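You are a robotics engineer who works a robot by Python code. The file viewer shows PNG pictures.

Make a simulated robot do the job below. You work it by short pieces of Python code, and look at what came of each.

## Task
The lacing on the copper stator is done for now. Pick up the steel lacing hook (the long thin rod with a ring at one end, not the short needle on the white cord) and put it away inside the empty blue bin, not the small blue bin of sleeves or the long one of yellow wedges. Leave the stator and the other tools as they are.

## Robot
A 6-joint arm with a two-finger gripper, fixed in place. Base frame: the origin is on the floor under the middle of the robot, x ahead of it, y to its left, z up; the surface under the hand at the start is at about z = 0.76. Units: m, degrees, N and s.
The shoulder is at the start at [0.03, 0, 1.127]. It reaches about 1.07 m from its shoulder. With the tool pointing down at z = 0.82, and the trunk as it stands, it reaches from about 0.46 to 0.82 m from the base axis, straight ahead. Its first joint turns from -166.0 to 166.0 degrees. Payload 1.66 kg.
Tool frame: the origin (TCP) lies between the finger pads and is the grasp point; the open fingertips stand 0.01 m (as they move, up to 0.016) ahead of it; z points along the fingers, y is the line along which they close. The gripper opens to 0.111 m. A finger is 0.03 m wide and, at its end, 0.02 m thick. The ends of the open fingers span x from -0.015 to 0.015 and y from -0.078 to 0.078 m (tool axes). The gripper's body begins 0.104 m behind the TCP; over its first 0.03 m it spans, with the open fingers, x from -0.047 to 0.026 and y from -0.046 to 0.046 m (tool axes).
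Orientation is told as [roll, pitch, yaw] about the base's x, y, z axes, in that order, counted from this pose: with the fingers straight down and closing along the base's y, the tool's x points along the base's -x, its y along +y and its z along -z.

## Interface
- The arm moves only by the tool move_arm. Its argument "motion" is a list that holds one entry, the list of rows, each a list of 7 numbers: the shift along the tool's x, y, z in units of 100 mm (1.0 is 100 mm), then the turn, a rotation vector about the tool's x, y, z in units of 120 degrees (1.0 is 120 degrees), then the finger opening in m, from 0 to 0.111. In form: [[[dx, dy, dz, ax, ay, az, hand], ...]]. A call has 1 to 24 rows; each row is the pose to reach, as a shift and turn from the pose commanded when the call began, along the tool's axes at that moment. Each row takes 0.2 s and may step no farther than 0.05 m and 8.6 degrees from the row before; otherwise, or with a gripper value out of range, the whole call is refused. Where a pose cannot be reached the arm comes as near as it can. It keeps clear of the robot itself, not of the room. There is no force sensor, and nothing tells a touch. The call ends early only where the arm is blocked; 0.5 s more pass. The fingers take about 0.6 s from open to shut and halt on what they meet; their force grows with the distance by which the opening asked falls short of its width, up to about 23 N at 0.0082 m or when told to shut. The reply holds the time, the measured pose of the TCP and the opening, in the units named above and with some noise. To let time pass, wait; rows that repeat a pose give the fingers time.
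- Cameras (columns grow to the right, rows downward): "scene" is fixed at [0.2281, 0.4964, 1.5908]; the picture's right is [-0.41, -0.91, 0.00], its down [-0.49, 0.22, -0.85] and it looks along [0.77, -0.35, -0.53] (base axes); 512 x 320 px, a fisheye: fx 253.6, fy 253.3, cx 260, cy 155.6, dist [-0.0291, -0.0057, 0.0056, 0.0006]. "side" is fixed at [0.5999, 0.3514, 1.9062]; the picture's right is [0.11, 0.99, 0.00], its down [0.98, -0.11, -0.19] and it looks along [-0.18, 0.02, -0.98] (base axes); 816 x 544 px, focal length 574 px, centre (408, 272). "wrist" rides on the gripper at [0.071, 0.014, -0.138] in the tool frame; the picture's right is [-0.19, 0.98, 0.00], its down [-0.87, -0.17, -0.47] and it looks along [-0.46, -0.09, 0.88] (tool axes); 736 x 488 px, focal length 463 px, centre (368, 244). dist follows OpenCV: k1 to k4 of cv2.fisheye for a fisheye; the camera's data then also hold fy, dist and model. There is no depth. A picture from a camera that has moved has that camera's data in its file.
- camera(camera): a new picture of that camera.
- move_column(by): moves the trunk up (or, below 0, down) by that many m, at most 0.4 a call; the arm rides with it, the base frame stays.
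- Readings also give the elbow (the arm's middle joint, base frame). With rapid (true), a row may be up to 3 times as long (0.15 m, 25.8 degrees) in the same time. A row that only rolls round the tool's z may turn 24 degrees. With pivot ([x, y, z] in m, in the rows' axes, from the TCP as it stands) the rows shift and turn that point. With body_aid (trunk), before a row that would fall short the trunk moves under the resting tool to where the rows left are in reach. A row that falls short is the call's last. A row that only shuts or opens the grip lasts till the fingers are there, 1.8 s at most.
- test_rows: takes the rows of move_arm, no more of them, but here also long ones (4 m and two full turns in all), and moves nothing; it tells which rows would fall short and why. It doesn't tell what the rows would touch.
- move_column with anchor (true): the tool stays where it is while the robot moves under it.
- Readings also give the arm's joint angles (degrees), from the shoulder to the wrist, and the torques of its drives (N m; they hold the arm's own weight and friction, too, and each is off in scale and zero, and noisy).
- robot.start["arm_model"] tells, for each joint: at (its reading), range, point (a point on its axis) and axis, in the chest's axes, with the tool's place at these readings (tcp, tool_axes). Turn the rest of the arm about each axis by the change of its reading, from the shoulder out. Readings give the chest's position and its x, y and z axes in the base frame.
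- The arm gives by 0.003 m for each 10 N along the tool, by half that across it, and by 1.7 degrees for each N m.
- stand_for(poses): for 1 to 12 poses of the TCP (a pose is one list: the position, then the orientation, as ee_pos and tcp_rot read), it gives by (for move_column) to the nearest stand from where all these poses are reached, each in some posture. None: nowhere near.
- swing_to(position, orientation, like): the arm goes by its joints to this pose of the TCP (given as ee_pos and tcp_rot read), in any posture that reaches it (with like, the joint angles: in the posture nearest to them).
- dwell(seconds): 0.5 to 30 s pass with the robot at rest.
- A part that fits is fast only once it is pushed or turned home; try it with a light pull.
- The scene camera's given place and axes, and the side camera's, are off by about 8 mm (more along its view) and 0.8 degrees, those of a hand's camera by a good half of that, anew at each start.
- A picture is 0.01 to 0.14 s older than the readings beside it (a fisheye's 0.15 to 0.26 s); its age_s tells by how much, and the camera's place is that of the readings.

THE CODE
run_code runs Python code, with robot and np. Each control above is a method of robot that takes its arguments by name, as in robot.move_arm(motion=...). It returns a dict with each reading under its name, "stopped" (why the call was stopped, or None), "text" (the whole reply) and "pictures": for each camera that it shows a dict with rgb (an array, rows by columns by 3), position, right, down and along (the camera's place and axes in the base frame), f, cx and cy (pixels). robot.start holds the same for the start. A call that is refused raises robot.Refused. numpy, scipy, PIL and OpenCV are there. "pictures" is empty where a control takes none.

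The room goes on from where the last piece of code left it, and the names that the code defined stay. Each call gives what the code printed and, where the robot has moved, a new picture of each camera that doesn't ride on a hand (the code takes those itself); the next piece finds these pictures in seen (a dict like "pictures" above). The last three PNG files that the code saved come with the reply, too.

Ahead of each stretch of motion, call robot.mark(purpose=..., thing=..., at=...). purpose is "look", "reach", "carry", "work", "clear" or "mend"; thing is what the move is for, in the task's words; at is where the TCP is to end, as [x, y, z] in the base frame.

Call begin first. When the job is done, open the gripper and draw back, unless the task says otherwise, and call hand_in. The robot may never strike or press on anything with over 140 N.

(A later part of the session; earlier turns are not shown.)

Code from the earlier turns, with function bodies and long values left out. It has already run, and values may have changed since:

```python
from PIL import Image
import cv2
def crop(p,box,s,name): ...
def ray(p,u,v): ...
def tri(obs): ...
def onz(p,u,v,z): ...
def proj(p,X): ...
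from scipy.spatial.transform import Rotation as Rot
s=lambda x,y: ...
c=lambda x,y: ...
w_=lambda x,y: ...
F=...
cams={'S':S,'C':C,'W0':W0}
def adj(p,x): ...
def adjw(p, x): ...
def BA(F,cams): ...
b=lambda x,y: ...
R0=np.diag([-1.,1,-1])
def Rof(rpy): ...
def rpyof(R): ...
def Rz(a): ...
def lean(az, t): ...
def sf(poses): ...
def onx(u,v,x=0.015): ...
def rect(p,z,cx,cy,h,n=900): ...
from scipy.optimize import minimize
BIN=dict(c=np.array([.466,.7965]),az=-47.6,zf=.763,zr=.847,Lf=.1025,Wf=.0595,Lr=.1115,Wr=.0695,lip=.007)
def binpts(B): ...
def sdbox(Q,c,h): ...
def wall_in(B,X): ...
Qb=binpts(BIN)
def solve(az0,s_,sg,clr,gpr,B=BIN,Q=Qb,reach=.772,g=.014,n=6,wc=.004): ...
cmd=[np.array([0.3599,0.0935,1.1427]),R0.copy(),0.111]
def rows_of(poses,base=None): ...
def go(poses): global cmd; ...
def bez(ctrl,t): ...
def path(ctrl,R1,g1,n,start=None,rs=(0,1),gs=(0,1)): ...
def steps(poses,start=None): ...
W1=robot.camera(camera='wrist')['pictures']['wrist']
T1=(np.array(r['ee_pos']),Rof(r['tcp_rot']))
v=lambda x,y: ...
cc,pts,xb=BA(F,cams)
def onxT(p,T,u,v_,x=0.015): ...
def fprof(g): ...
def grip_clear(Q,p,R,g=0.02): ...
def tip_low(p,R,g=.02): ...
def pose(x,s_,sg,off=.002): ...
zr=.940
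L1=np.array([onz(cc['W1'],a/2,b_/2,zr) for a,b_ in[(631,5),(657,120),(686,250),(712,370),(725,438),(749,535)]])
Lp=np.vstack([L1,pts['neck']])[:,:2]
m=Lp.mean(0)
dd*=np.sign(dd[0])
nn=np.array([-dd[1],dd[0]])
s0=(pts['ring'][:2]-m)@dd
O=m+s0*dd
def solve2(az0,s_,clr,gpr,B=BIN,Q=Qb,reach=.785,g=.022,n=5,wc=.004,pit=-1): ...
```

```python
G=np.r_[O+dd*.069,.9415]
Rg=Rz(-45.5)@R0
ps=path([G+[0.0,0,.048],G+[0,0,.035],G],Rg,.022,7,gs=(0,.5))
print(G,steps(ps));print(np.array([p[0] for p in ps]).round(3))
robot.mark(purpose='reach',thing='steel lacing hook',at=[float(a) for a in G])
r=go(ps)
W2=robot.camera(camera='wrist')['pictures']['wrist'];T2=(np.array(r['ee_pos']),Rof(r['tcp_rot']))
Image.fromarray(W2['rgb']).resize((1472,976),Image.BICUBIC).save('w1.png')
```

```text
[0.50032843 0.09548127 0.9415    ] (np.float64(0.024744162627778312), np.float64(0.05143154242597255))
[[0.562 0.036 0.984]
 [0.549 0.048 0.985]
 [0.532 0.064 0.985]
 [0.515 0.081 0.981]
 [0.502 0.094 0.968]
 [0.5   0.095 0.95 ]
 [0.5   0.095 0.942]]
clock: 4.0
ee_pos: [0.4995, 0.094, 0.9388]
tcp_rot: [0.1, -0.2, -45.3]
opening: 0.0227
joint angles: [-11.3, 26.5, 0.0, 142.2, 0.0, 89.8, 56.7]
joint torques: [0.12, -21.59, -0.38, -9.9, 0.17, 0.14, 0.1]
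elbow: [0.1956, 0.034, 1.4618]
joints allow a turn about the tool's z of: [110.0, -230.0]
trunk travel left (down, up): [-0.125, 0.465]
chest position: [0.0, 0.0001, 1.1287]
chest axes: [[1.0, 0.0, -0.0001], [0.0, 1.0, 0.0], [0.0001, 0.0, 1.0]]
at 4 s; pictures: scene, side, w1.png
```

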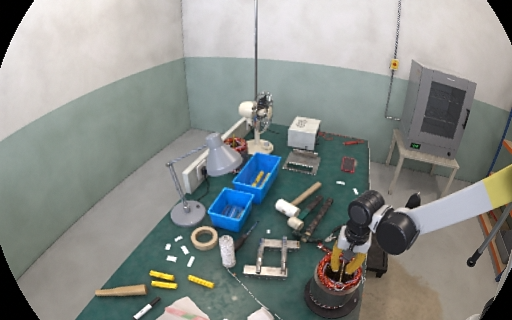

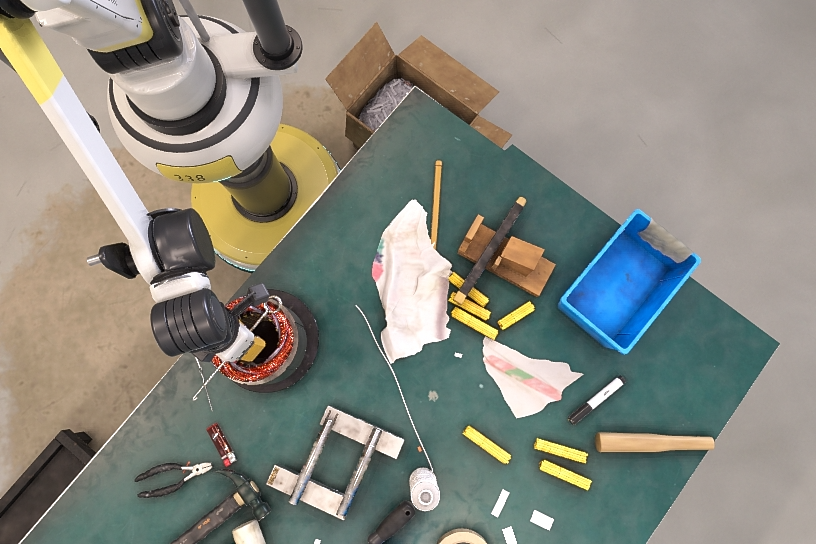

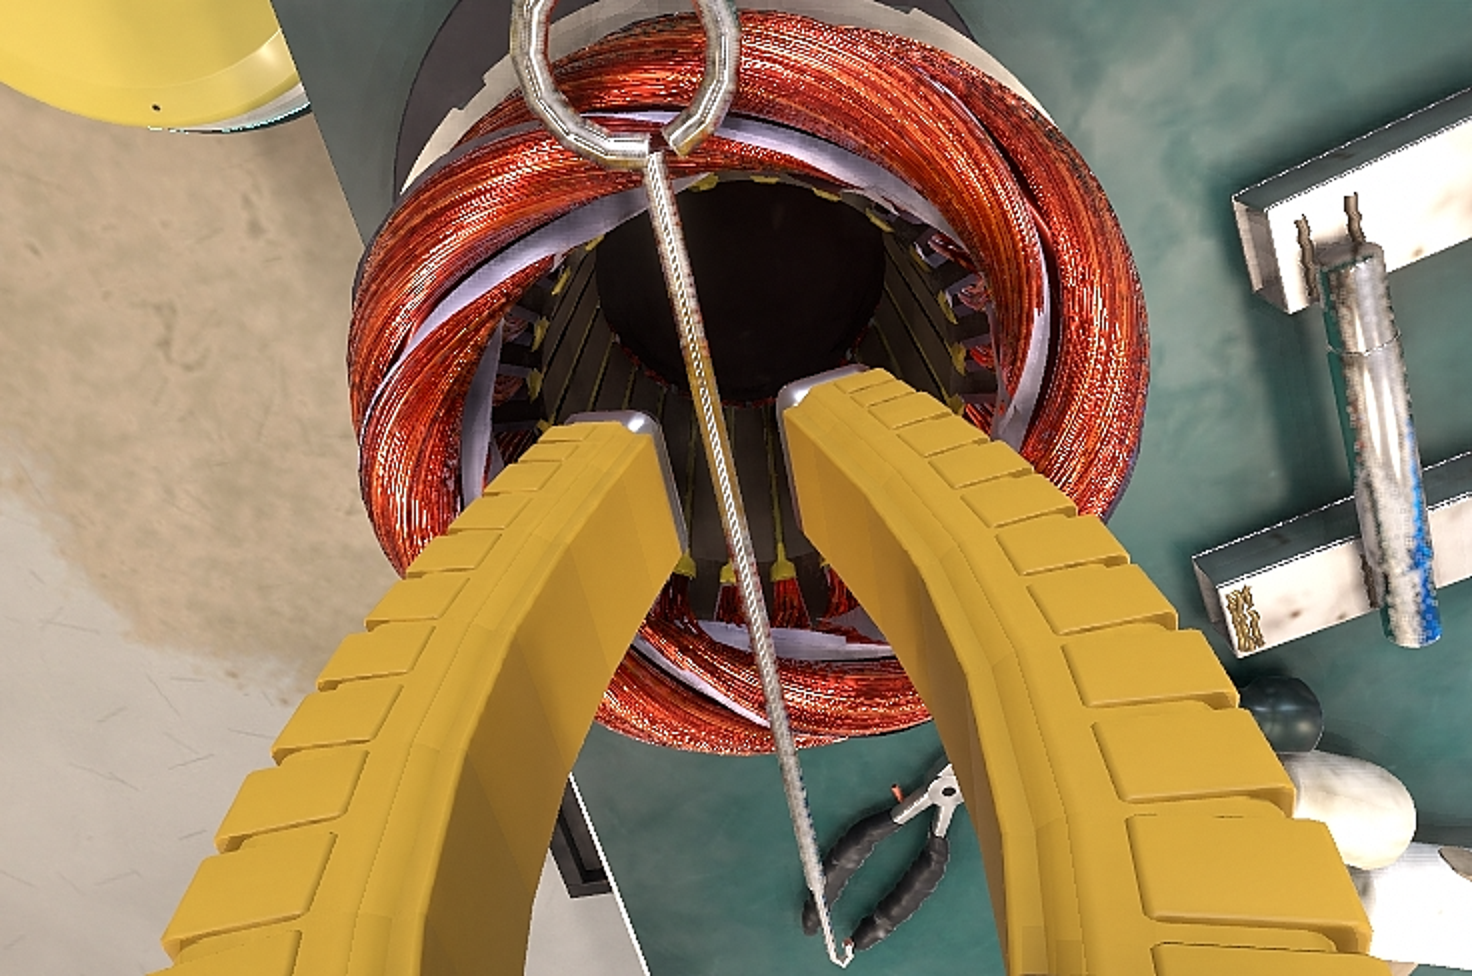

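```python
cams['W2']=W2
v2=lambda x,y:('W2',x/2,y/2)
F['tip'][0].append(v2(843,966));F['neck'][0].append(v2(654,153));F['fc'][0].append(v2(1238,656))
F['step']=([v(725,438),v2(817,885)],0)
F['pl']=([v(856,578),v2(895,787),w_(193,697),s(207,396)],0)
cc,pts,xb=BA(F,cams)
for n in('neck','step','tip'):print(n,(T2[1].T@(pts[n]-T2[0])).round(4))
print([onxT(cc['W2'],T2,a/2,b_/2,x).tolist() for a,b_,x in[(650,435,.012),(682,550,-.012),(783,410,.012),(803,527,-.012)]])
crop(W2,(260,160,460,300),6,'c1.png')
```

```text
cost 19.067134467704975 table 0.7562 0.0044
[ 0.0032 -0.0043 -0.0055] [-0.25  0.34 -0.5 ]
[-0.0008 -0.0013  0.0073] [ 0.63  0.15 -0.14]
[ 0.0002 -0.0031 -0.0033] [ 0.04  0.66 -0.2 ]
blot [0.6368 0.4091 0.7558] [0.002  0.0023 0.0045] [0.1, 0.4, 0.1]
dot [0.6286 0.5056 0.7562] [0.0022 0.0026 0.0045] [0.3, 0.3, 0.1]
wp [0.5637 0.4683 0.7565] [0.0021 0.0024 0.0045] [0.2, 0.1]
strip [0.85   0.5137 0.7554] [0.0029 0.0029 0.0046] [0.3, 0.1, 0.3]
rect [0.8884 0.5883 0.7562] [0.0032 0.0033 0.0046] [0.1, 0.2]
sw [0.8819 0.1607 0.7572] [0.0027 0.0021 0.0046] [0.8, 0.2, 1.0]
or [0.7345 0.3711 0.7563] [0.0023 0.0024 0.0046] [0.1, 0.2]
ntip [ 0.6198 -0.0232  0.7567] [0.0012 0.0013 0.0045] [0.6, 0.1, 0.2]
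btn [0.7182 0.0024 0.765 ] [0.0018 0.0016 0.0048] [0.5, 0.8, 0.1]
ring [0.4496 0.1467 0.9388] [0.0013 0.0013 0.0043] [0.2, 0.4, 0.1]
tip [0.5947 0.0053 0.9382] [0.0011 0.0015 0.004 ] [1.0, 1.0, 0.6, 0.5]
neck [0.4593 0.1376 0.9411] [0.0012 0.0013 0.0042] [1.8, 0.2, 0.2]
cend [0.4437 0.2758 0.7558] [0.0016 0.0017 0.0045] [0.3, 0.1]
spot [0.4234 0.0402 0.7724] [0.0024 0.0017 0.0083] [0.1, 0.0]
st3 [0.9164 0.5236 0.7561] [0.0036 0.0034 0.0046] [0.1, 0.0]
st4 [0.9873 0.5378 0.7562] [0.004  0.0036 0.0046] [0.0, 0.0]
fc [0.7634 0.0796 0.7804] [0.0016 0.0016 0.0042] [0.5, 0.5, 0.2, 0.8, 0.4]
eye [ 0.5385 -0.0427  0.7569] [0.001  0.0013 0.0045] [0.7, 0.3]
cedge [ 0.4819 -0.0603  0.7556] [0.001  0.0013 0.0045] [0.7, 0.4, 0.2]
step [0.5737 0.0229 0.9363] [0.0011 0.0015 0.004 ] [0.2, 0.2]
pl [ 0.7106 -0.0718  0.7579] [0.0014 0.0016 0.0044] [0.4, 0.6, 0.3, 0.1]
neck [ 0.0593  0.0021 -0.0025]
step [-0.1027  0.0027  0.0029]
tip [-0.13    0.0053  0.0011]
[[0.012, -0.0102, 0.008], [-0.012, -0.0095, 0.0073], [0.012, 0.0136, 0.0089], [-0.012, 0.0136, 0.0086]]
at 4 s; pictures: c1.png
```

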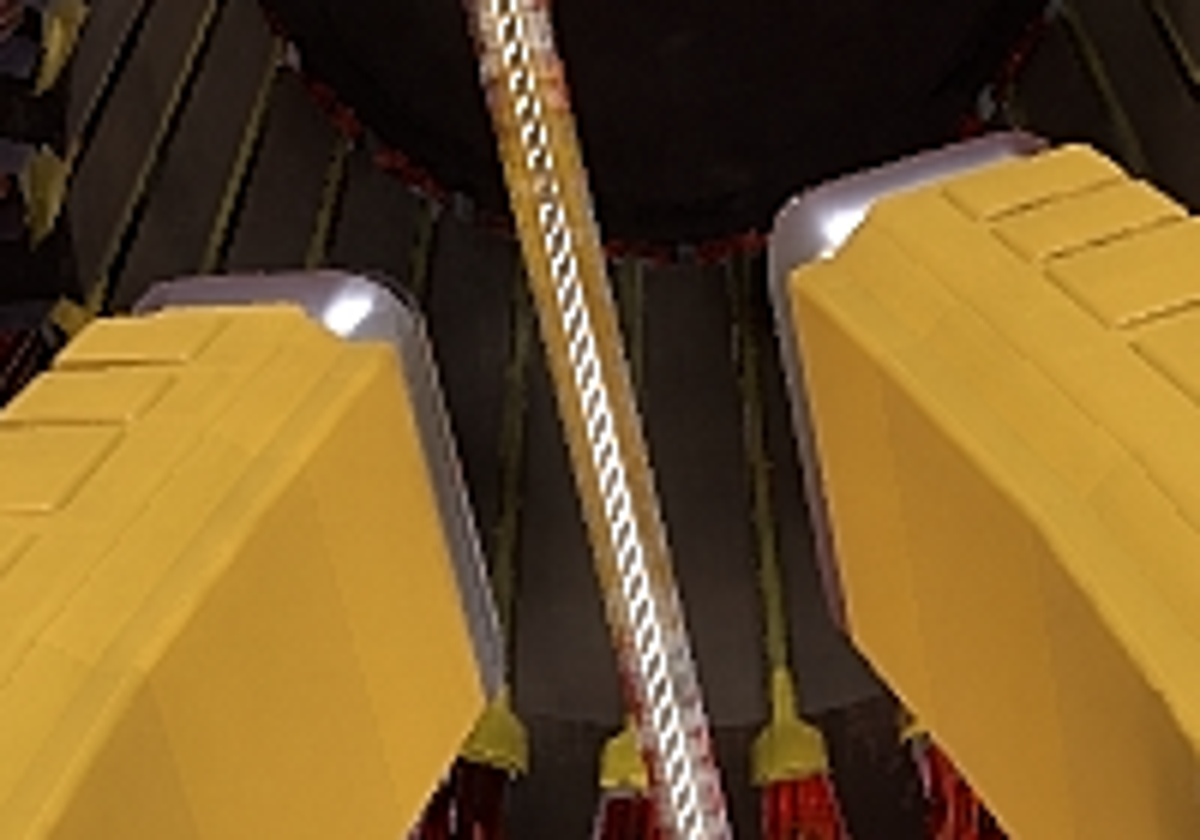

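```python
G2=cmd[0]+Rg@np.array([.0015,0,-.003])
robot.mark(purpose='reach',thing='steel lacing hook',at=[float(a) for a in G2])
r=go([(G2,Rg,.014),(G2,Rg,0.0),(G2,Rg,0.0)])
W3=robot.camera(camera='wrist')['pictures']['wrist'];T3=(np.array(r['ee_pos']),Rof(r['tcp_rot']))
Image.fromarray(W3['rgb']).resize((1472,976),Image.BICUBIC).save('w1.png')
crop(W3,(260,160,460,300),6,'c1.png')
```

```text
clock: 5.1
ee_pos: [0.4981, 0.0948, 0.944]
tcp_rot: [0.1, -0.2, -45.3]
opening: 0.003
joint angles: [-11.4, 25.8, 0.0, 141.6, 0.0, 89.9, 56.7]
joint torques: [-0.01, -21.14, -0.75, -9.62, 0.08, 0.0, 0.09]
elbow: [0.1909, 0.0312, 1.4649]
joints allow a turn about the tool's z of: [110.0, -230.0]
trunk travel left (down, up): [-0.125, 0.465]
chest position: [0.0, 0.0001, 1.1287]
chest axes: [[1.0, 0.0, 0.0], [0.0, 1.0, 0.0], [0.0, 0.0, 1.0]]
at 5 s; pictures: scene, side, w1.png, c1.png
```

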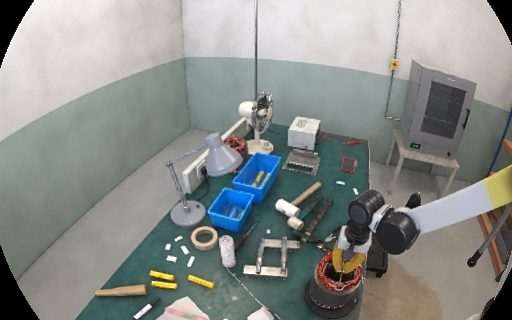

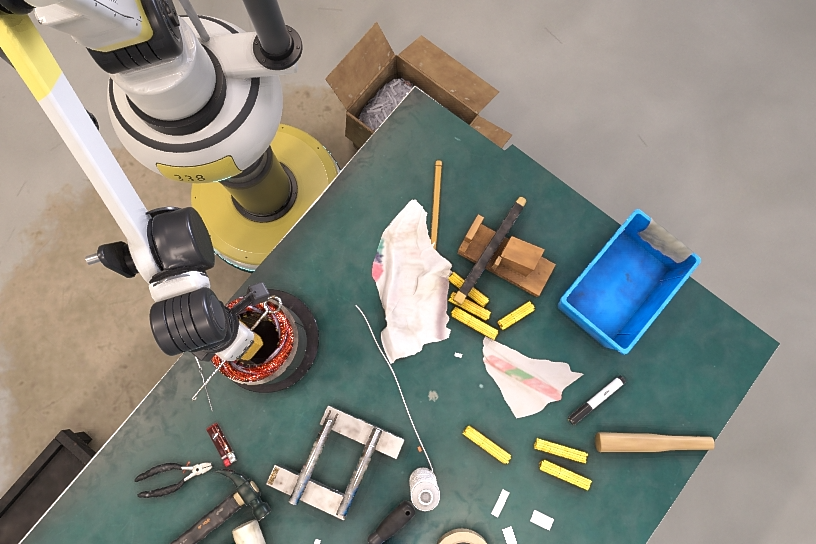

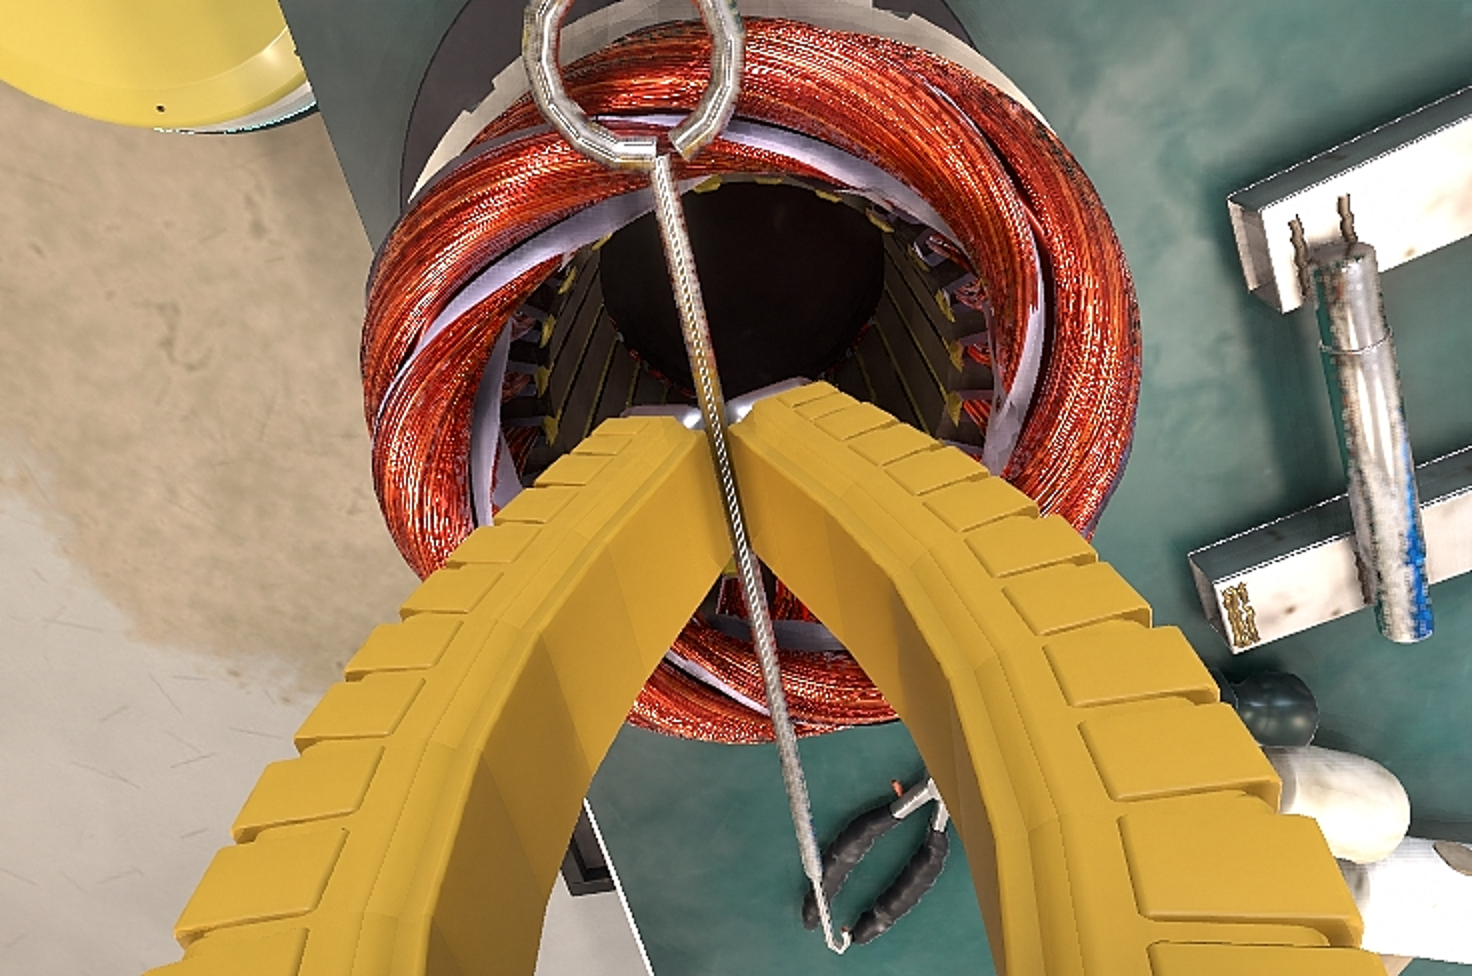

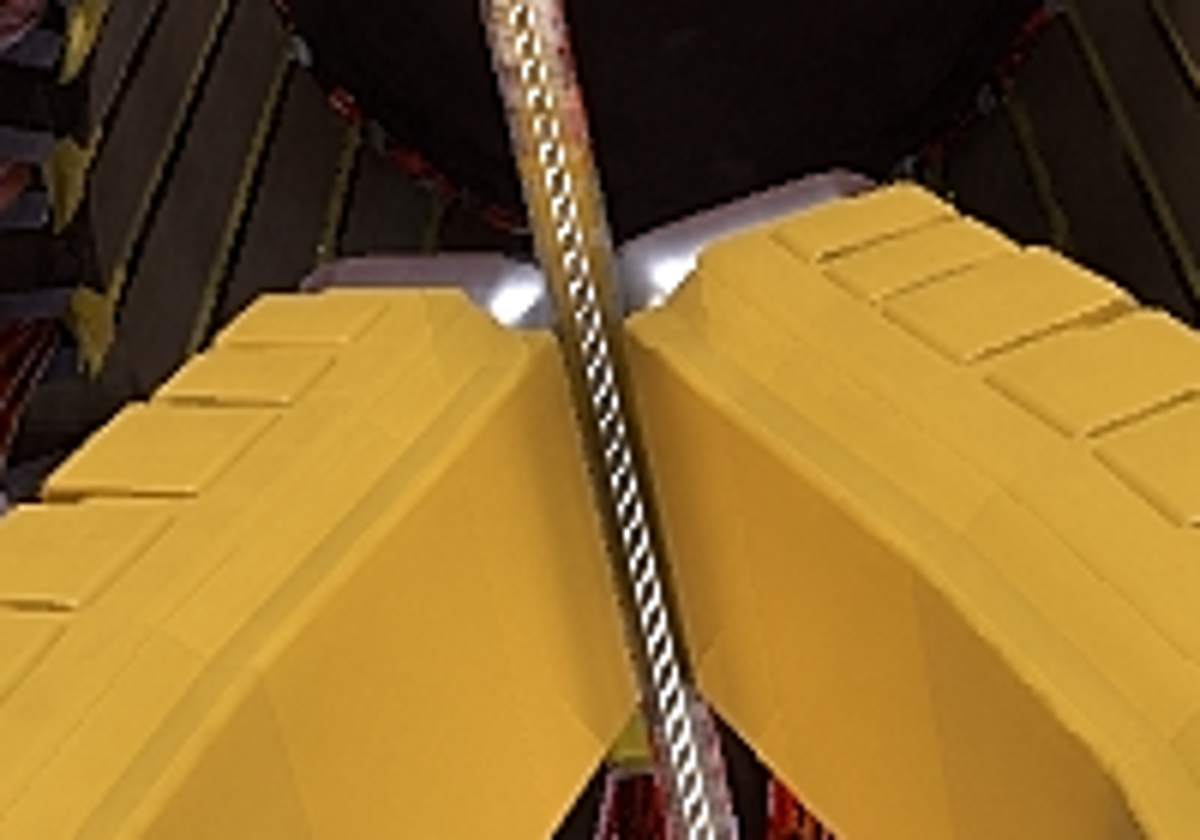

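```python
up=cmd[0]+[0,0.004,.045]
robot.mark(purpose='carry',thing='steel lacing hook',at=[0.47,0.81,0.81])
r=go(path([cmd[0]+[0,0,.03],up],Rg,0.0,4))
W4=robot.camera(camera='wrist')['pictures']['wrist'];T4=(np.array(r['ee_pos']),Rof(r['tcp_rot']))
Image.fromarray(W4['rgb']).resize((1472,976),Image.BICUBIC).save('w1.png')
```

```text
clock: 6.3
ee_pos: [0.4982, 0.1, 0.9886]
tcp_rot: [0.1, -0.1, -45.4]
opening: 0.0019
joint angles: [-12.1, 20.2, 0.0, 133.9, 0.0, 89.9, 57.4]
joint torques: [-0.37, -20.49, -0.24, -10.63, 0.04, 0.06, 0.12]
elbow: [0.1549, 0.0284, 1.4782]
joints allow a turn about the tool's z of: [110.0, -230.0]
trunk travel left (down, up): [-0.125, 0.465]
chest position: [0.0, 0.0002, 1.1287]
chest axes: [[1.0, 0.0, 0.0], [0.0, 1.0, -0.0001], [0.0, 0.0001, 1.0]]
at 6 s; pictures: scene, side, w1.png
```

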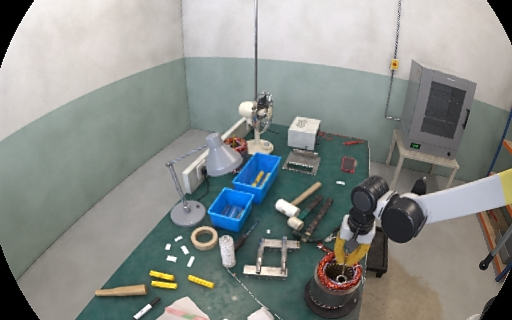

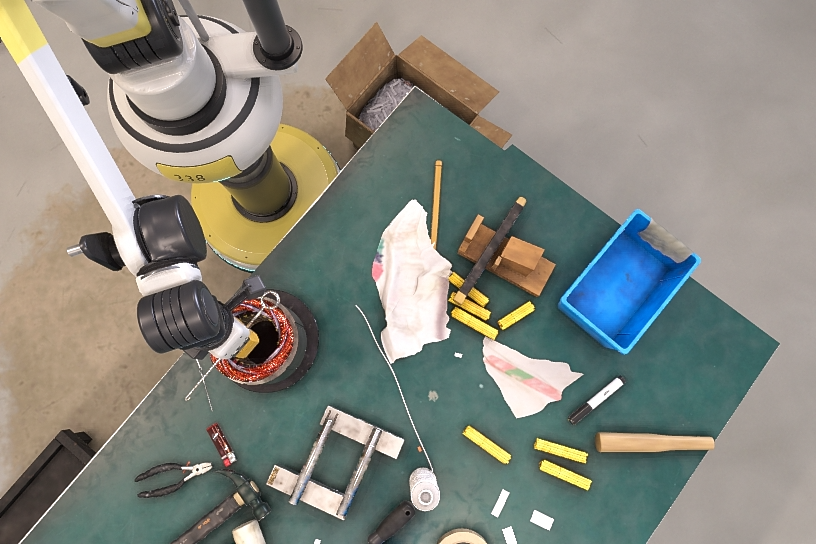

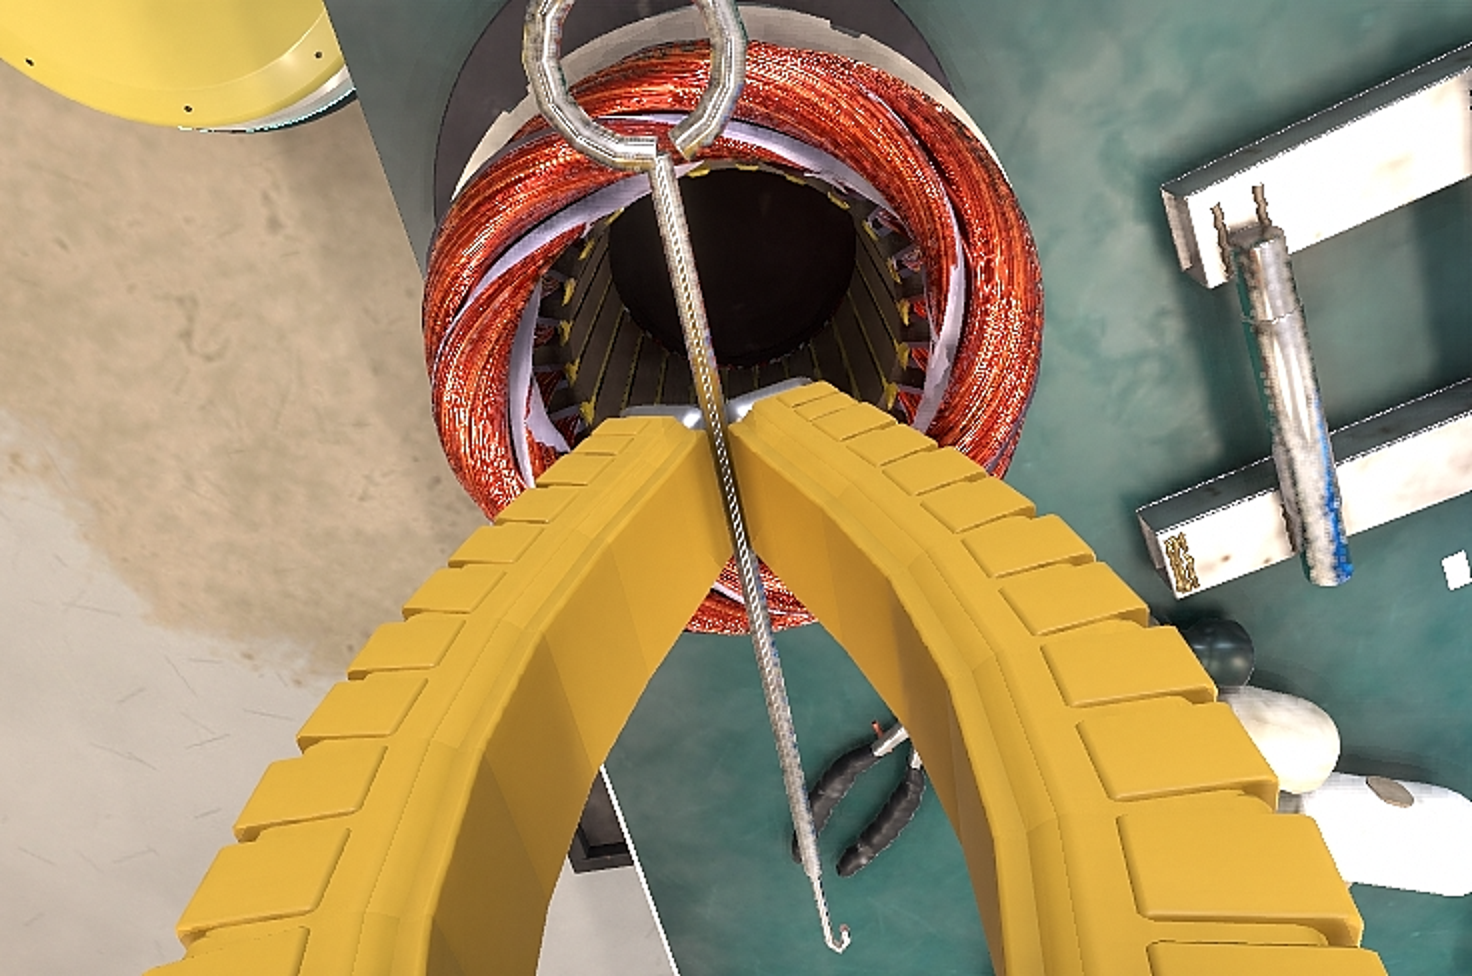

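```python
def binfit(cs):
    best=None
    for z in np.arange(.83,.875,.001):
        q=np.array([onz(cs,*b(*p),z)[:2] for p in [(490,115),(785,348),(425,797),(130,548)]])
        a=(q[2]+q[3]-q[0]-q[1]);a/=np.linalg.norm(a)
        fl=np.array([onz(cs,*b(*p),.761)[:2] for p in [(425,205),(635,385)]]).mean(0)
        ob=np.array([onz(cs,*b(*p),.758)[:2] for p in [(92,585),(335,785)]]).mean(0)
        e=abs((fl@a+ob@a-.003)/2-q.mean(0)@a)
        if best is None or e<best[0]:best=(e,z,q.mean(0),np.degrees(np.arctan2(a[1],a[0])),(ob-fl)@a-.003)
    return best
bf=binfit(cc['S']);print(bf)
BIN=dict(BIN,c=(bf[2]+np.array([.466,.7965]))/2,az=bf[3],zr=.846,zf=.762);Qb=binpts(BIN)
def pose(x,s_,sg,off=.004):
    a,pi,gp,ro=np.radians(x[3:7])
    d=np.array([np.cos(a)*np.cos(pi),np.sin(a)*np.cos(pi),np.sin(pi)])
    y=np.array([-np.sin(a),np.cos(a),0]);z=np.cross(-d,y)
    R=Rot.from_rotvec(ro*d).as_matrix()@np.c_[-d,y,z]
    return x[:3]+s_*d-R[:,2]*off,R,d
xp=solve2(-21.6,.070,.007,(-.1,.1),B=BIN,Q=Qb,pit=-1,n=3,reach=.783)
Pp,Rp,dp=pose(xp,.070,1);print(Pp,rpyof(Rp))
pre=Pp+np.array([-.012,-.022,.115])
ps=path([cmd[0]+[0,.08,.03],pre+[0,-.10,.11],pre],Rp,0.0,22,rs=(.1,.97))
print(steps(ps));print(np.array([p[0] for p in ps]).round(3))
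print(robot.test_rows(motion=[rows_of(ps+[(Pp,Rp,0)])])['text'])
```

```text
(np.float64(9.456989877915101e-05), np.float64(0.847), array([0.46090934, 0.80277378]), np.float64(-47.401812015002214), np.float64(0.20920836443508203))
-21.6 0.07 x [  0.408   0.87    0.823 -33.074 -16.062   0.     37.   ] ring h 0.061 com h 0.043 tip h 0.006 lean 40 [0.007 0.008 0.066]
[0.46385845 0.83049854 0.80703831] [ 36.9996749   16.06218695 -33.07423591]
(np.float64(0.04678550798845933), np.float64(2.990584193500213))
[[0.499 0.108 0.992]
 [0.499 0.123 0.995]
 [0.498 0.145 0.999]
 [0.496 0.173 1.002]
 [0.494 0.205 1.005]
 [0.491 0.242 1.008]
 [0.488 0.282 1.009]
 [0.485 0.325 1.01 ]
 [0.482 0.369 1.01 ]
 [0.478 0.415 1.009]
 [0.474 0.462 1.008]
 [0.471 0.508 1.005]
 [0.467 0.554 1.   ]
 [0.464 0.599 0.995]
 [0.461 0.641 0.988]
 [0.458 0.68  0.98 ]
 [0.456 0.715 0.971]
 [0.454 0.746 0.96 ]
 [0.453 0.772 0.949]
 [0.452 0.791 0.937]
 [0.452 0.803 0.927]
 [0.452 0.808 0.922]]
would fall short: row 23 (row 23: joint 2 at its end (1 is at the shoulder); short by 0.01 m and 0.0 degrees; the last pose is in reach with the trunk moved by -0.05 m; with body_aid the robot looks for a place from which the rows are in reach)
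at 6 s; pictures: scene, side
```

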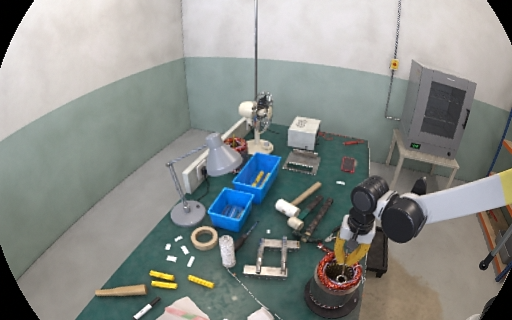

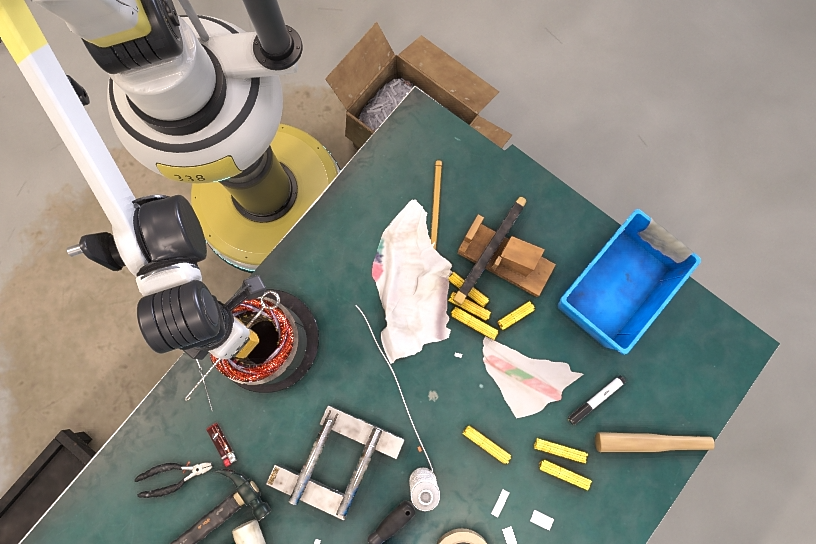

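```python
for wr in(.785,.79,.795,.80,.805):
    R=Rp;u=np.array([np.cos(np.radians(62)),np.sin(np.radians(62)),0])
    wpos=np.array([.03,0,1.005+.07])+u*wr   # same as the wrist at 1.005 with the trunk 7 cm lower
    p=wpos+.25*R[:,2]
    print(wr,robot.test_rows(motion=[rows_of([(p-.05*u,R,0),(p,R,0)])])['text'][:230])
for rc in(.772,.783,.792):
    solve2(-21.6,.070,.007,(-.1,.1),B=BIN,Q=Qb,pit=-1,n=3,reach=rc)
```

```text
0.785 every row is in reach
0.79 every row is in reach
0.795 every row is in reach
0.8 every row is in reach
0.805 every row is in reach
-21.6 0.07 x [  0.41    0.873   0.829 -33.852 -14.896   0.     40.873] ring h 0.067 com h 0.050 tip h 0.016 lean 43 [0.007 0.007 0.067]
-21.6 0.07 x [  0.408   0.87    0.823 -33.074 -16.062   0.     37.   ] ring h 0.061 com h 0.043 tip h 0.006 lean 40 [0.007 0.008 0.066]
-21.6 0.07 x [  0.404   0.865   0.819 -31.301 -14.817   0.     33.892] ring h 0.057 com h 0.040 tip h 0.006 lean 37 [0.007 0.012 0.067]
at 6 s; pictures: scene, side
```

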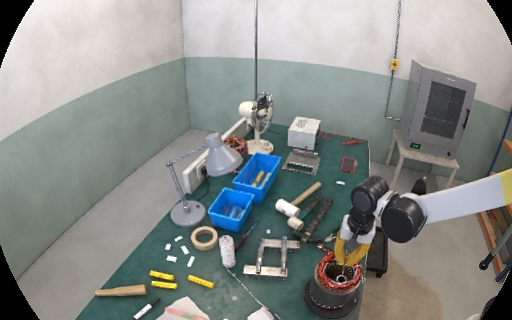

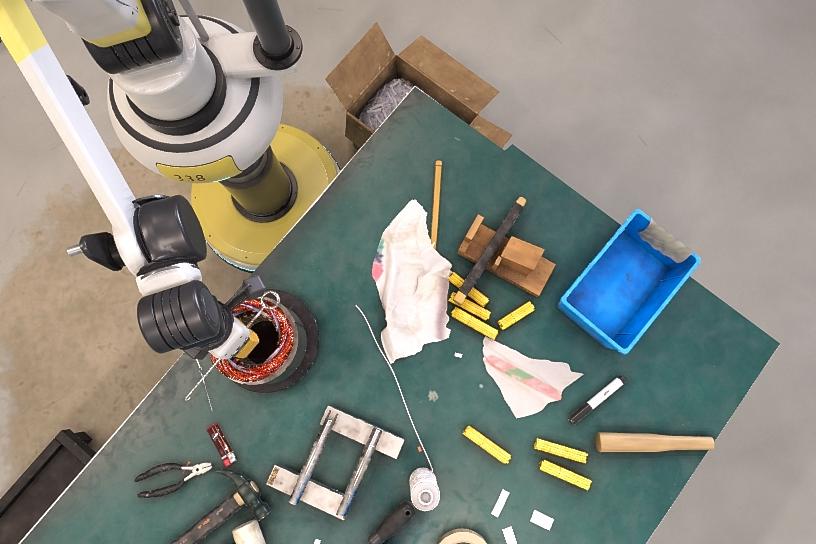

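```python
xp=solve2(-21.6,.070,.007,(-.1,.1),B=BIN,Q=Qb,pit=-1,n=4,reach=.802)
Pp,Rp,dp=pose(xp,.070,1);print(Pp,rpyof(Rp))
pre=Pp+np.array([0,-.003,.125])
ps=path([cmd[0]+[0,.08,.03],pre+[0,-.11,.10],pre],Rp,0.0,23,rs=(.08,.9))
print(steps(ps))
t=robot.test_rows(motion=[rows_of(ps)])['text'];print(t)
if t.startswith('every'):
    robot.mark(purpose='carry',thing='steel lacing hook',at=[float(a) for a in Pp])
    r=go(ps)
    W5=robot.camera(camera='wrist')['pictures']['wrist'];T5=(np.array(r['ee_pos']),Rof(r['tcp_rot']))
    Image.fromarray(W5['rgb']).resize((1472,976),Image.BICUBIC).save('w1.png')
```

```text
-21.6 0.07 x [  0.4     0.861   0.815 -29.685 -13.467   0.     30.669] ring h 0.053 com h 0.037 tip h 0.006 lean 33 [0.007 0.016 0.068]
[0.4589661  0.82526368 0.80162075] [ 30.66853858  13.46687979 -29.68487886]
(np.float64(0.0454659933005132), np.float64(2.6534568243661214))
every row is in reach
clock: 11.3
ee_pos: [0.4559, 0.8222, 0.9246]
tcp_rot: [30.6, 13.6, -29.7]
opening: 0.0026
joint angles: [-59.3, 75.9, 0.0, 104.1, 14.2, 59.7, 88.8]
joint torques: [0.23, -41.75, -0.5, -14.23, 0.38, -0.62, 0.06]
elbow: [0.2155, 0.3114, 1.2169]
joints allow a turn about the tool's z of: [80.0, -260.0]
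trunk travel left (down, up): [-0.125, 0.465]
chest position: [0.0, 0.0003, 1.1287]
chest axes: [[1.0, 0.0, 0.0], [0.0, 1.0, -0.0002], [0.0, 0.0002, 1.0]]
at 11 s; pictures: scene, side, w1.png
```

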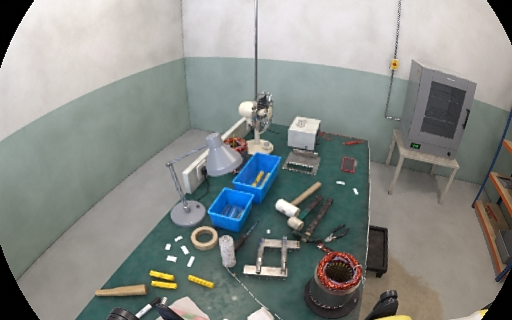

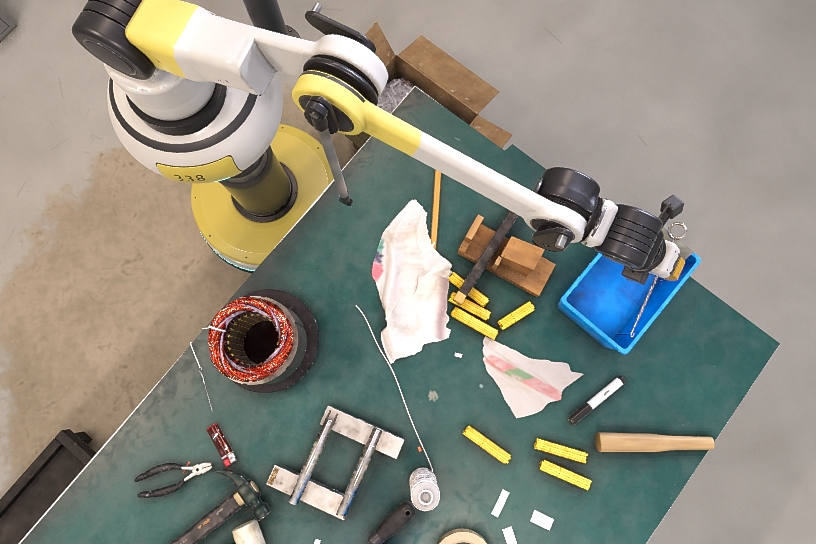

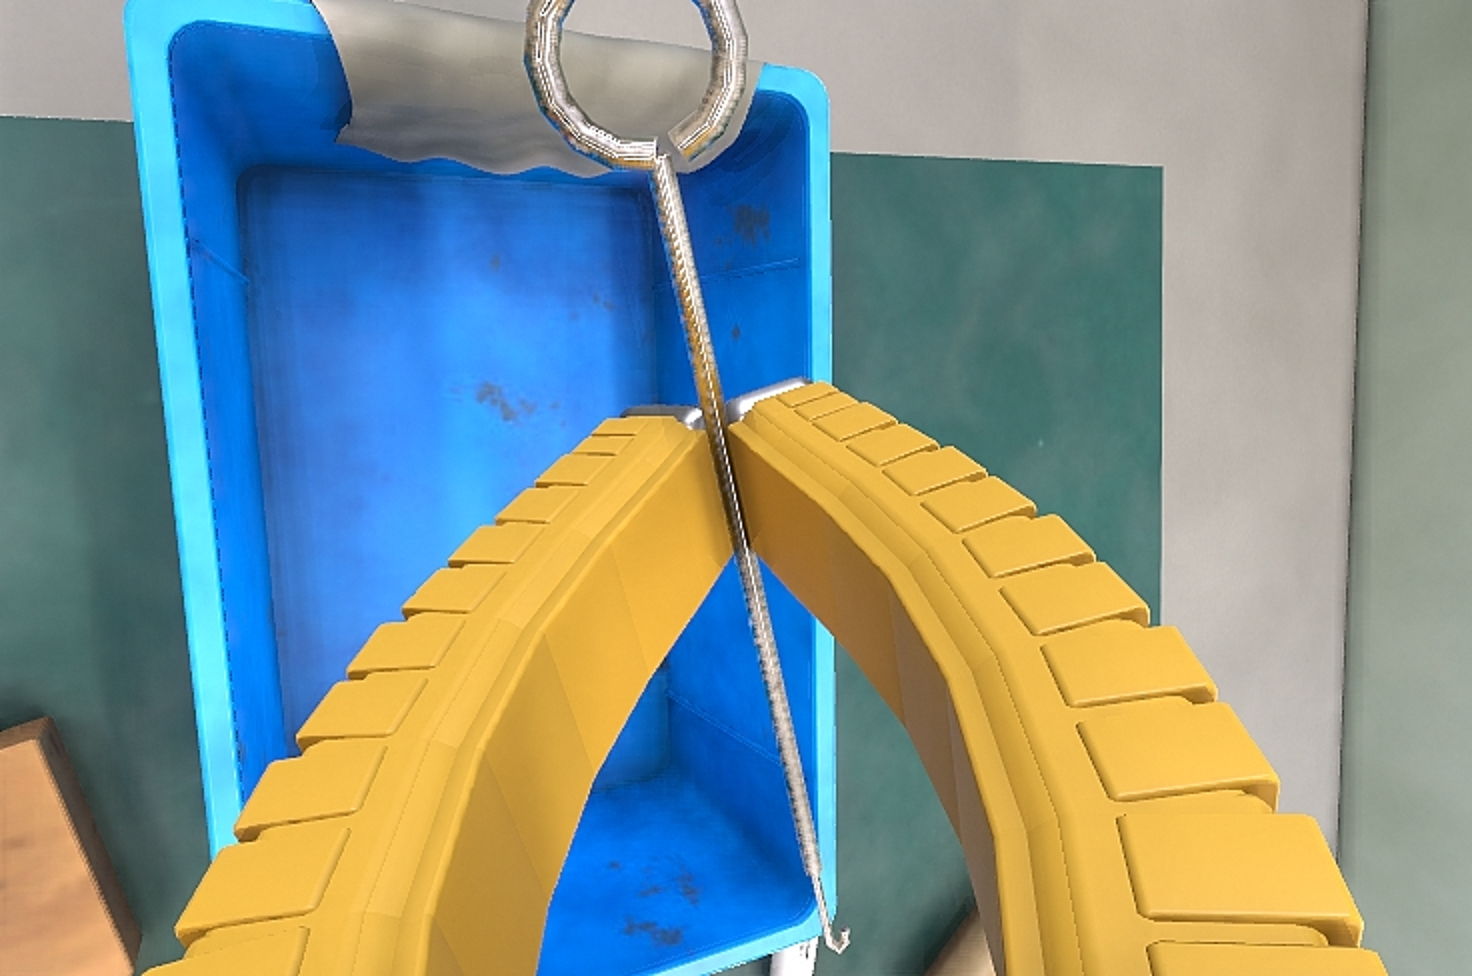

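```python
S5=seen['side']
crop(S5,(590,180,730,370),6,'c1.png')
cams['W5']=W5
v5=lambda x,y:('W5',x/2,y/2)
sb=lambda x,y:('S',540+x/5,190+y/5)
F['stain']=([sb(440,437),v5(500,402)],0)
F['tcorn']=([('S',779.5,344),v5(1163,167)],1)
F['ragLL']=([sb(487,215),v5(335,141)],0)
F['ragUR']=([sb(762,315),v5(762,62)],0)
F['rimB']=([sb(787,350),v5(806,95)],0)
F['rimA']=([sb(490,112),v5(167,15)],0)
F['rimC']=([sb(425,803),v5(813,925)],0)
F['ring5']=([('S',678.3,231.3),v5(637,48)],0)
F['tip5']=([('S',633,336.5),v5(840,950)],0)
F['neck']=([o for o in F['neck'][0] if o[0]!='S'],0)
cc,pts,xb=BA(F,cams)
for n in('ring5','tip5'):print(n,(T5[1].T@(pts[n]-T5[0])).round(4))
for n in('neck','step','tip'):print(n,(T3[1].T@(pts[n]-T3[0])).round(4))
```

```text
cost 22.130541467982876 table 0.757 0.0039
[-0.0022 -0.0014 -0.0068] [-0.14  0.6  -0.41]
[-0.0006 -0.0017  0.008 ] [ 0.66  0.2  -0.09]
[ 0.0004 -0.0028 -0.0033] [ 0.    0.6  -0.15]
blot [0.6376 0.4083 0.7565] [0.0014 0.0017 0.0041] [0.2, 0.3, 0.2]
dot [0.6296 0.5048 0.7567] [0.0014 0.0019 0.0041] [0.3, 0.3, 0.1]
wp [0.5646 0.4676 0.7571] [0.0013 0.0018 0.0041] [0.1, 0.0]
strip [0.851  0.5126 0.756 ] [0.002  0.002  0.0042] [0.4, 0.1, 0.5]
rect [0.89   0.587  0.7569] [0.0021 0.0022 0.0042] [0.1, 0.2]
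sw [0.8821 0.1597 0.7581] [0.0023 0.0016 0.0042] [0.8, 0.2, 1.0]
or [0.7354 0.3701 0.757 ] [0.0016 0.0018 0.0041] [0.1, 0.2]
ntip [ 0.6199 -0.0235  0.7576] [0.0011 0.0011 0.004 ] [0.6, 0.2, 0.1]
btn [0.7181 0.002  0.7663] [0.0017 0.0014 0.0044] [0.5, 0.8, 0.1]
ring [0.45   0.1463 0.9396] [0.0011 0.0012 0.0038] [0.5, 0.4, 0.2]
tip [0.595  0.0049 0.9384] [0.001  0.0013 0.0033] [0.6, 0.8, 0.5, 0.6]
neck [0.4595 0.1375 0.9419] [0.001  0.0011 0.0035] [0.4, 0.1]
cend [0.4444 0.2753 0.7565] [0.0011 0.0013 0.0041] [0.3, 0.2]
spot [0.4238 0.0399 0.7732] [0.0023 0.0017 0.0082] [0.1, 0.0]
st3 [0.917  0.5224 0.7569] [0.0028 0.0025 0.0041] [0.1, 0.1]
st4 [0.9879 0.5365 0.757 ] [0.0032 0.0027 0.0041] [0.1, 0.0]
fc [0.7636 0.0789 0.7809] [0.0015 0.0012 0.0037] [0.7, 0.5, 0.1, 0.7, 0.5]
eye [ 0.5387 -0.0429  0.7577] [0.001  0.0012 0.0041] [0.7, 0.3]
cedge [ 0.4821 -0.0605  0.7564] [0.0009 0.0012 0.004 ] [0.6, 0.4, 0.3]
step [0.5739 0.0225 0.9366] [0.001  0.0013 0.0032] [0.1, 0.1]
pl [ 0.7104 -0.0721  0.7589] [0.0014 0.0014 0.0038] [0.5, 0.7, 0.5, 0.2]
stain [0.4467 0.8315 0.7638] [0.0011 0.0022 0.0049] [0.0, 0.0]
tcorn [0.6136 1.1149 0.7578] [0.0018 0.0036 0.0039] [0.3, 0.2]
ragLL [0.3653 0.8518 0.8   ] [0.001  0.0027 0.0075] [0.6, 0.1]
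ragUR [0.4256 0.926  0.8569] [0.0013 0.0039 0.0059] [1.7, 0.2]
rimB [0.4397 0.931  0.8548] [0.0012 0.0034 0.0049] [0.2, 0.1]
rimA [0.3348 0.8376 0.8497] [0.0015 0.0025 0.0063] [0.2, 0.0]
rimC [0.5924 0.7617 0.8554] [0.0016 0.002  0.0036] [0.8, 0.2]
ring5 [0.3975 0.8628 0.9353] [0.001  0.0037 0.0061] [0.2, 0.0]
tip5 [0.5695 0.7657 0.8915] [0.0016 0.002  0.0035] [1.1, 0.2]
ring5 [0.0714 0.0022 0.0086]
tip5 [-0.1309  0.005   0.0058]
neck [0.0574 0.0026 0.0019]
step [-0.1047  0.0031  0.0078]
tip [-0.132   0.0056  0.0061]
at 11 s; pictures: c1.png
```

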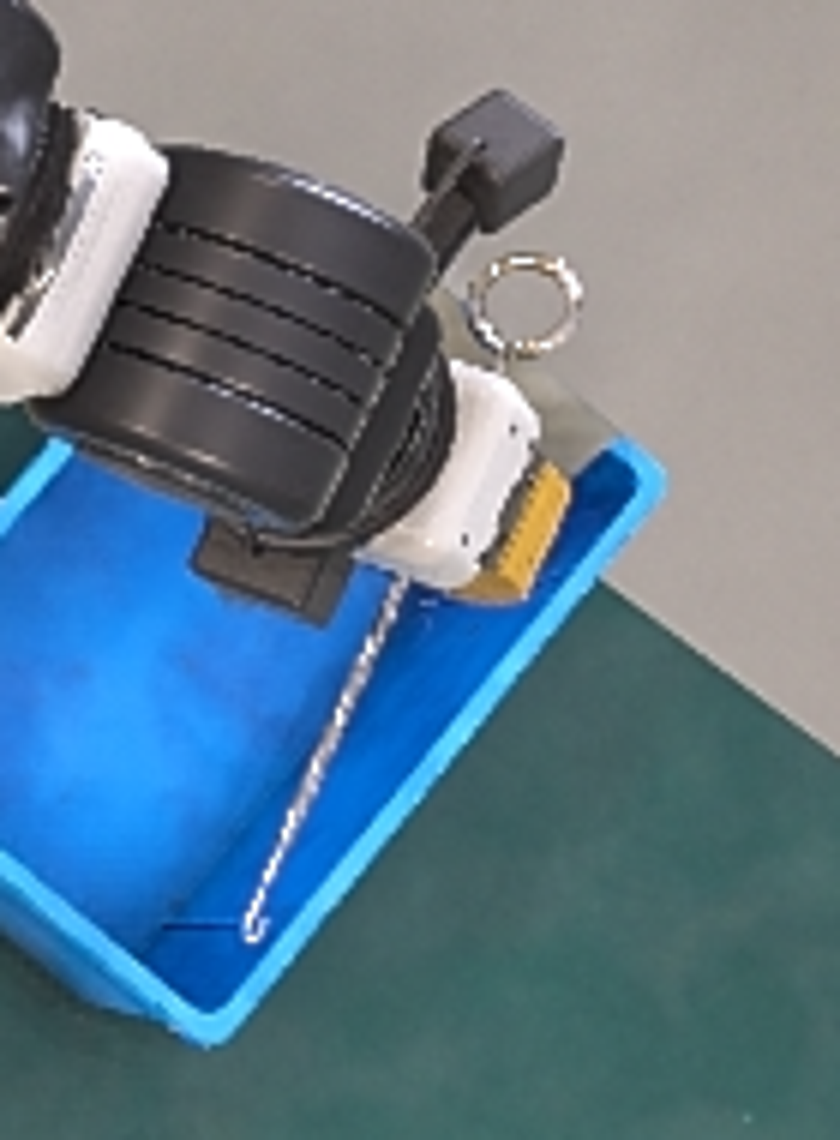

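```python
zr=.854
A_=onz(cc['W5'],167/2,15/2,zr);B_=onz(cc['W5'],806/2,95/2,zr);C_=onz(cc['W5'],813/2,925/2,zr);D_=onz(cc['S'],*b(127,548),zr);D2=onz(cc['W5'],244/2,800/2,zr)
print(np.array([A_,B_,C_,D_,D2]).round(4))
cen=(A_+B_+C_+D_)[:2]/4;a=(C_+D_-A_-B_)[:2];az=np.degrees(np.arctan2(a[1],a[0]))
loc=lambda X:(Rz(-az)@(X-np.r_[cen,0])).round(4)
print(cen,az,[loc(X).tolist() for X in(A_,B_,C_,D_,D2)])
print('floor',[loc(onz(cc['W5'],u/2,v_/2,.762)).tolist() for u,v_ in[(240,165),(660,200),(668,772),(280,700),(600,788)]])
print('outer rim',[loc(onz(cc['W5'],u/2,v_/2,zr)).tolist() for u,v_ in[(135,130),(208,850),(832,150),(834,900)]])
print('rag',loc(pts['ragLL']),loc(pts['ragUR']),[loc(onz(cc['W5'],u/2,v_/2,z)).tolist() for u,v_,z in[(335,141,.80),(500,174,.80),(690,170,.80),(690,170,.81)]])
print('rag side',[loc(onz(cc['S'],*b(u,v_),.80)).tolist() for u,v_ in[(487,215),(600,300),(695,366)]])
print('hook',loc(pts['ring5']),loc(pts['tip5']),loc(T5[0]))
BIN=dict(c=cen,az=az,zf=.762,zr=zr,Lf=.1025,Wf=.0595,Lr=.113,Wr=.0705,lip=.008);Qb=binpts(BIN)
im=np.array(Image.fromarray(W5['rgb']).resize((1472,976),Image.BICUBIC))
for X in np.vstack([Qb[:280],Qb[-560:]]):
    u,v_=proj(cc['W5'],X)*2;cv2.circle(im,(int(u),int(v_)),2,(255,0,0),-1)
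Image.fromarray(im).save('w1.png')
```

```text
[[0.3359 0.8367 0.854 ]
 [0.4399 0.9316 0.854 ]
 [0.5936 0.7614 0.854 ]
 [0.4876 0.6695 0.854 ]
 [0.4416 0.7205 0.854 ]]
[0.46424305 0.79977709] -47.85628273416234 [[-0.1135, -0.0704, 0.854], [-0.114, 0.0704, 0.854], [0.1153, 0.0701, 0.854], [0.1123, -0.0701, 0.854], [0.0436, -0.07, 0.854]]
floor [[-0.1046, -0.0609, 0.762], [-0.1026, 0.067, 0.762], [0.1041, 0.0634, 0.762], [0.0527, -0.0627, 0.762], [0.1042, 0.037, 0.762]]
outer rim [[-0.092, -0.0774, 0.854], [0.0529, -0.0774, 0.854], [-0.1011, 0.0782, 0.854], [0.1096, 0.0774, 0.854]]
rag [-0.1049 -0.0384  0.8   ] [-0.1195  0.056   0.8569] [[-0.1049, -0.0384, 0.8], [-0.0997, 0.0036, 0.8], [-0.105, 0.0615, 0.8], [-0.1028, 0.057, 0.81]]
rag side [[-0.1055, -0.0395, 0.8], [-0.1078, 0.0156, 0.8], [-0.1115, 0.0602, 0.8]]
hook [-0.0915 -0.0072  0.9353] [0.0959 0.0552 0.8915] [-0.0222  0.0089  0.9246]
at 11 s; pictures: w1.png
```

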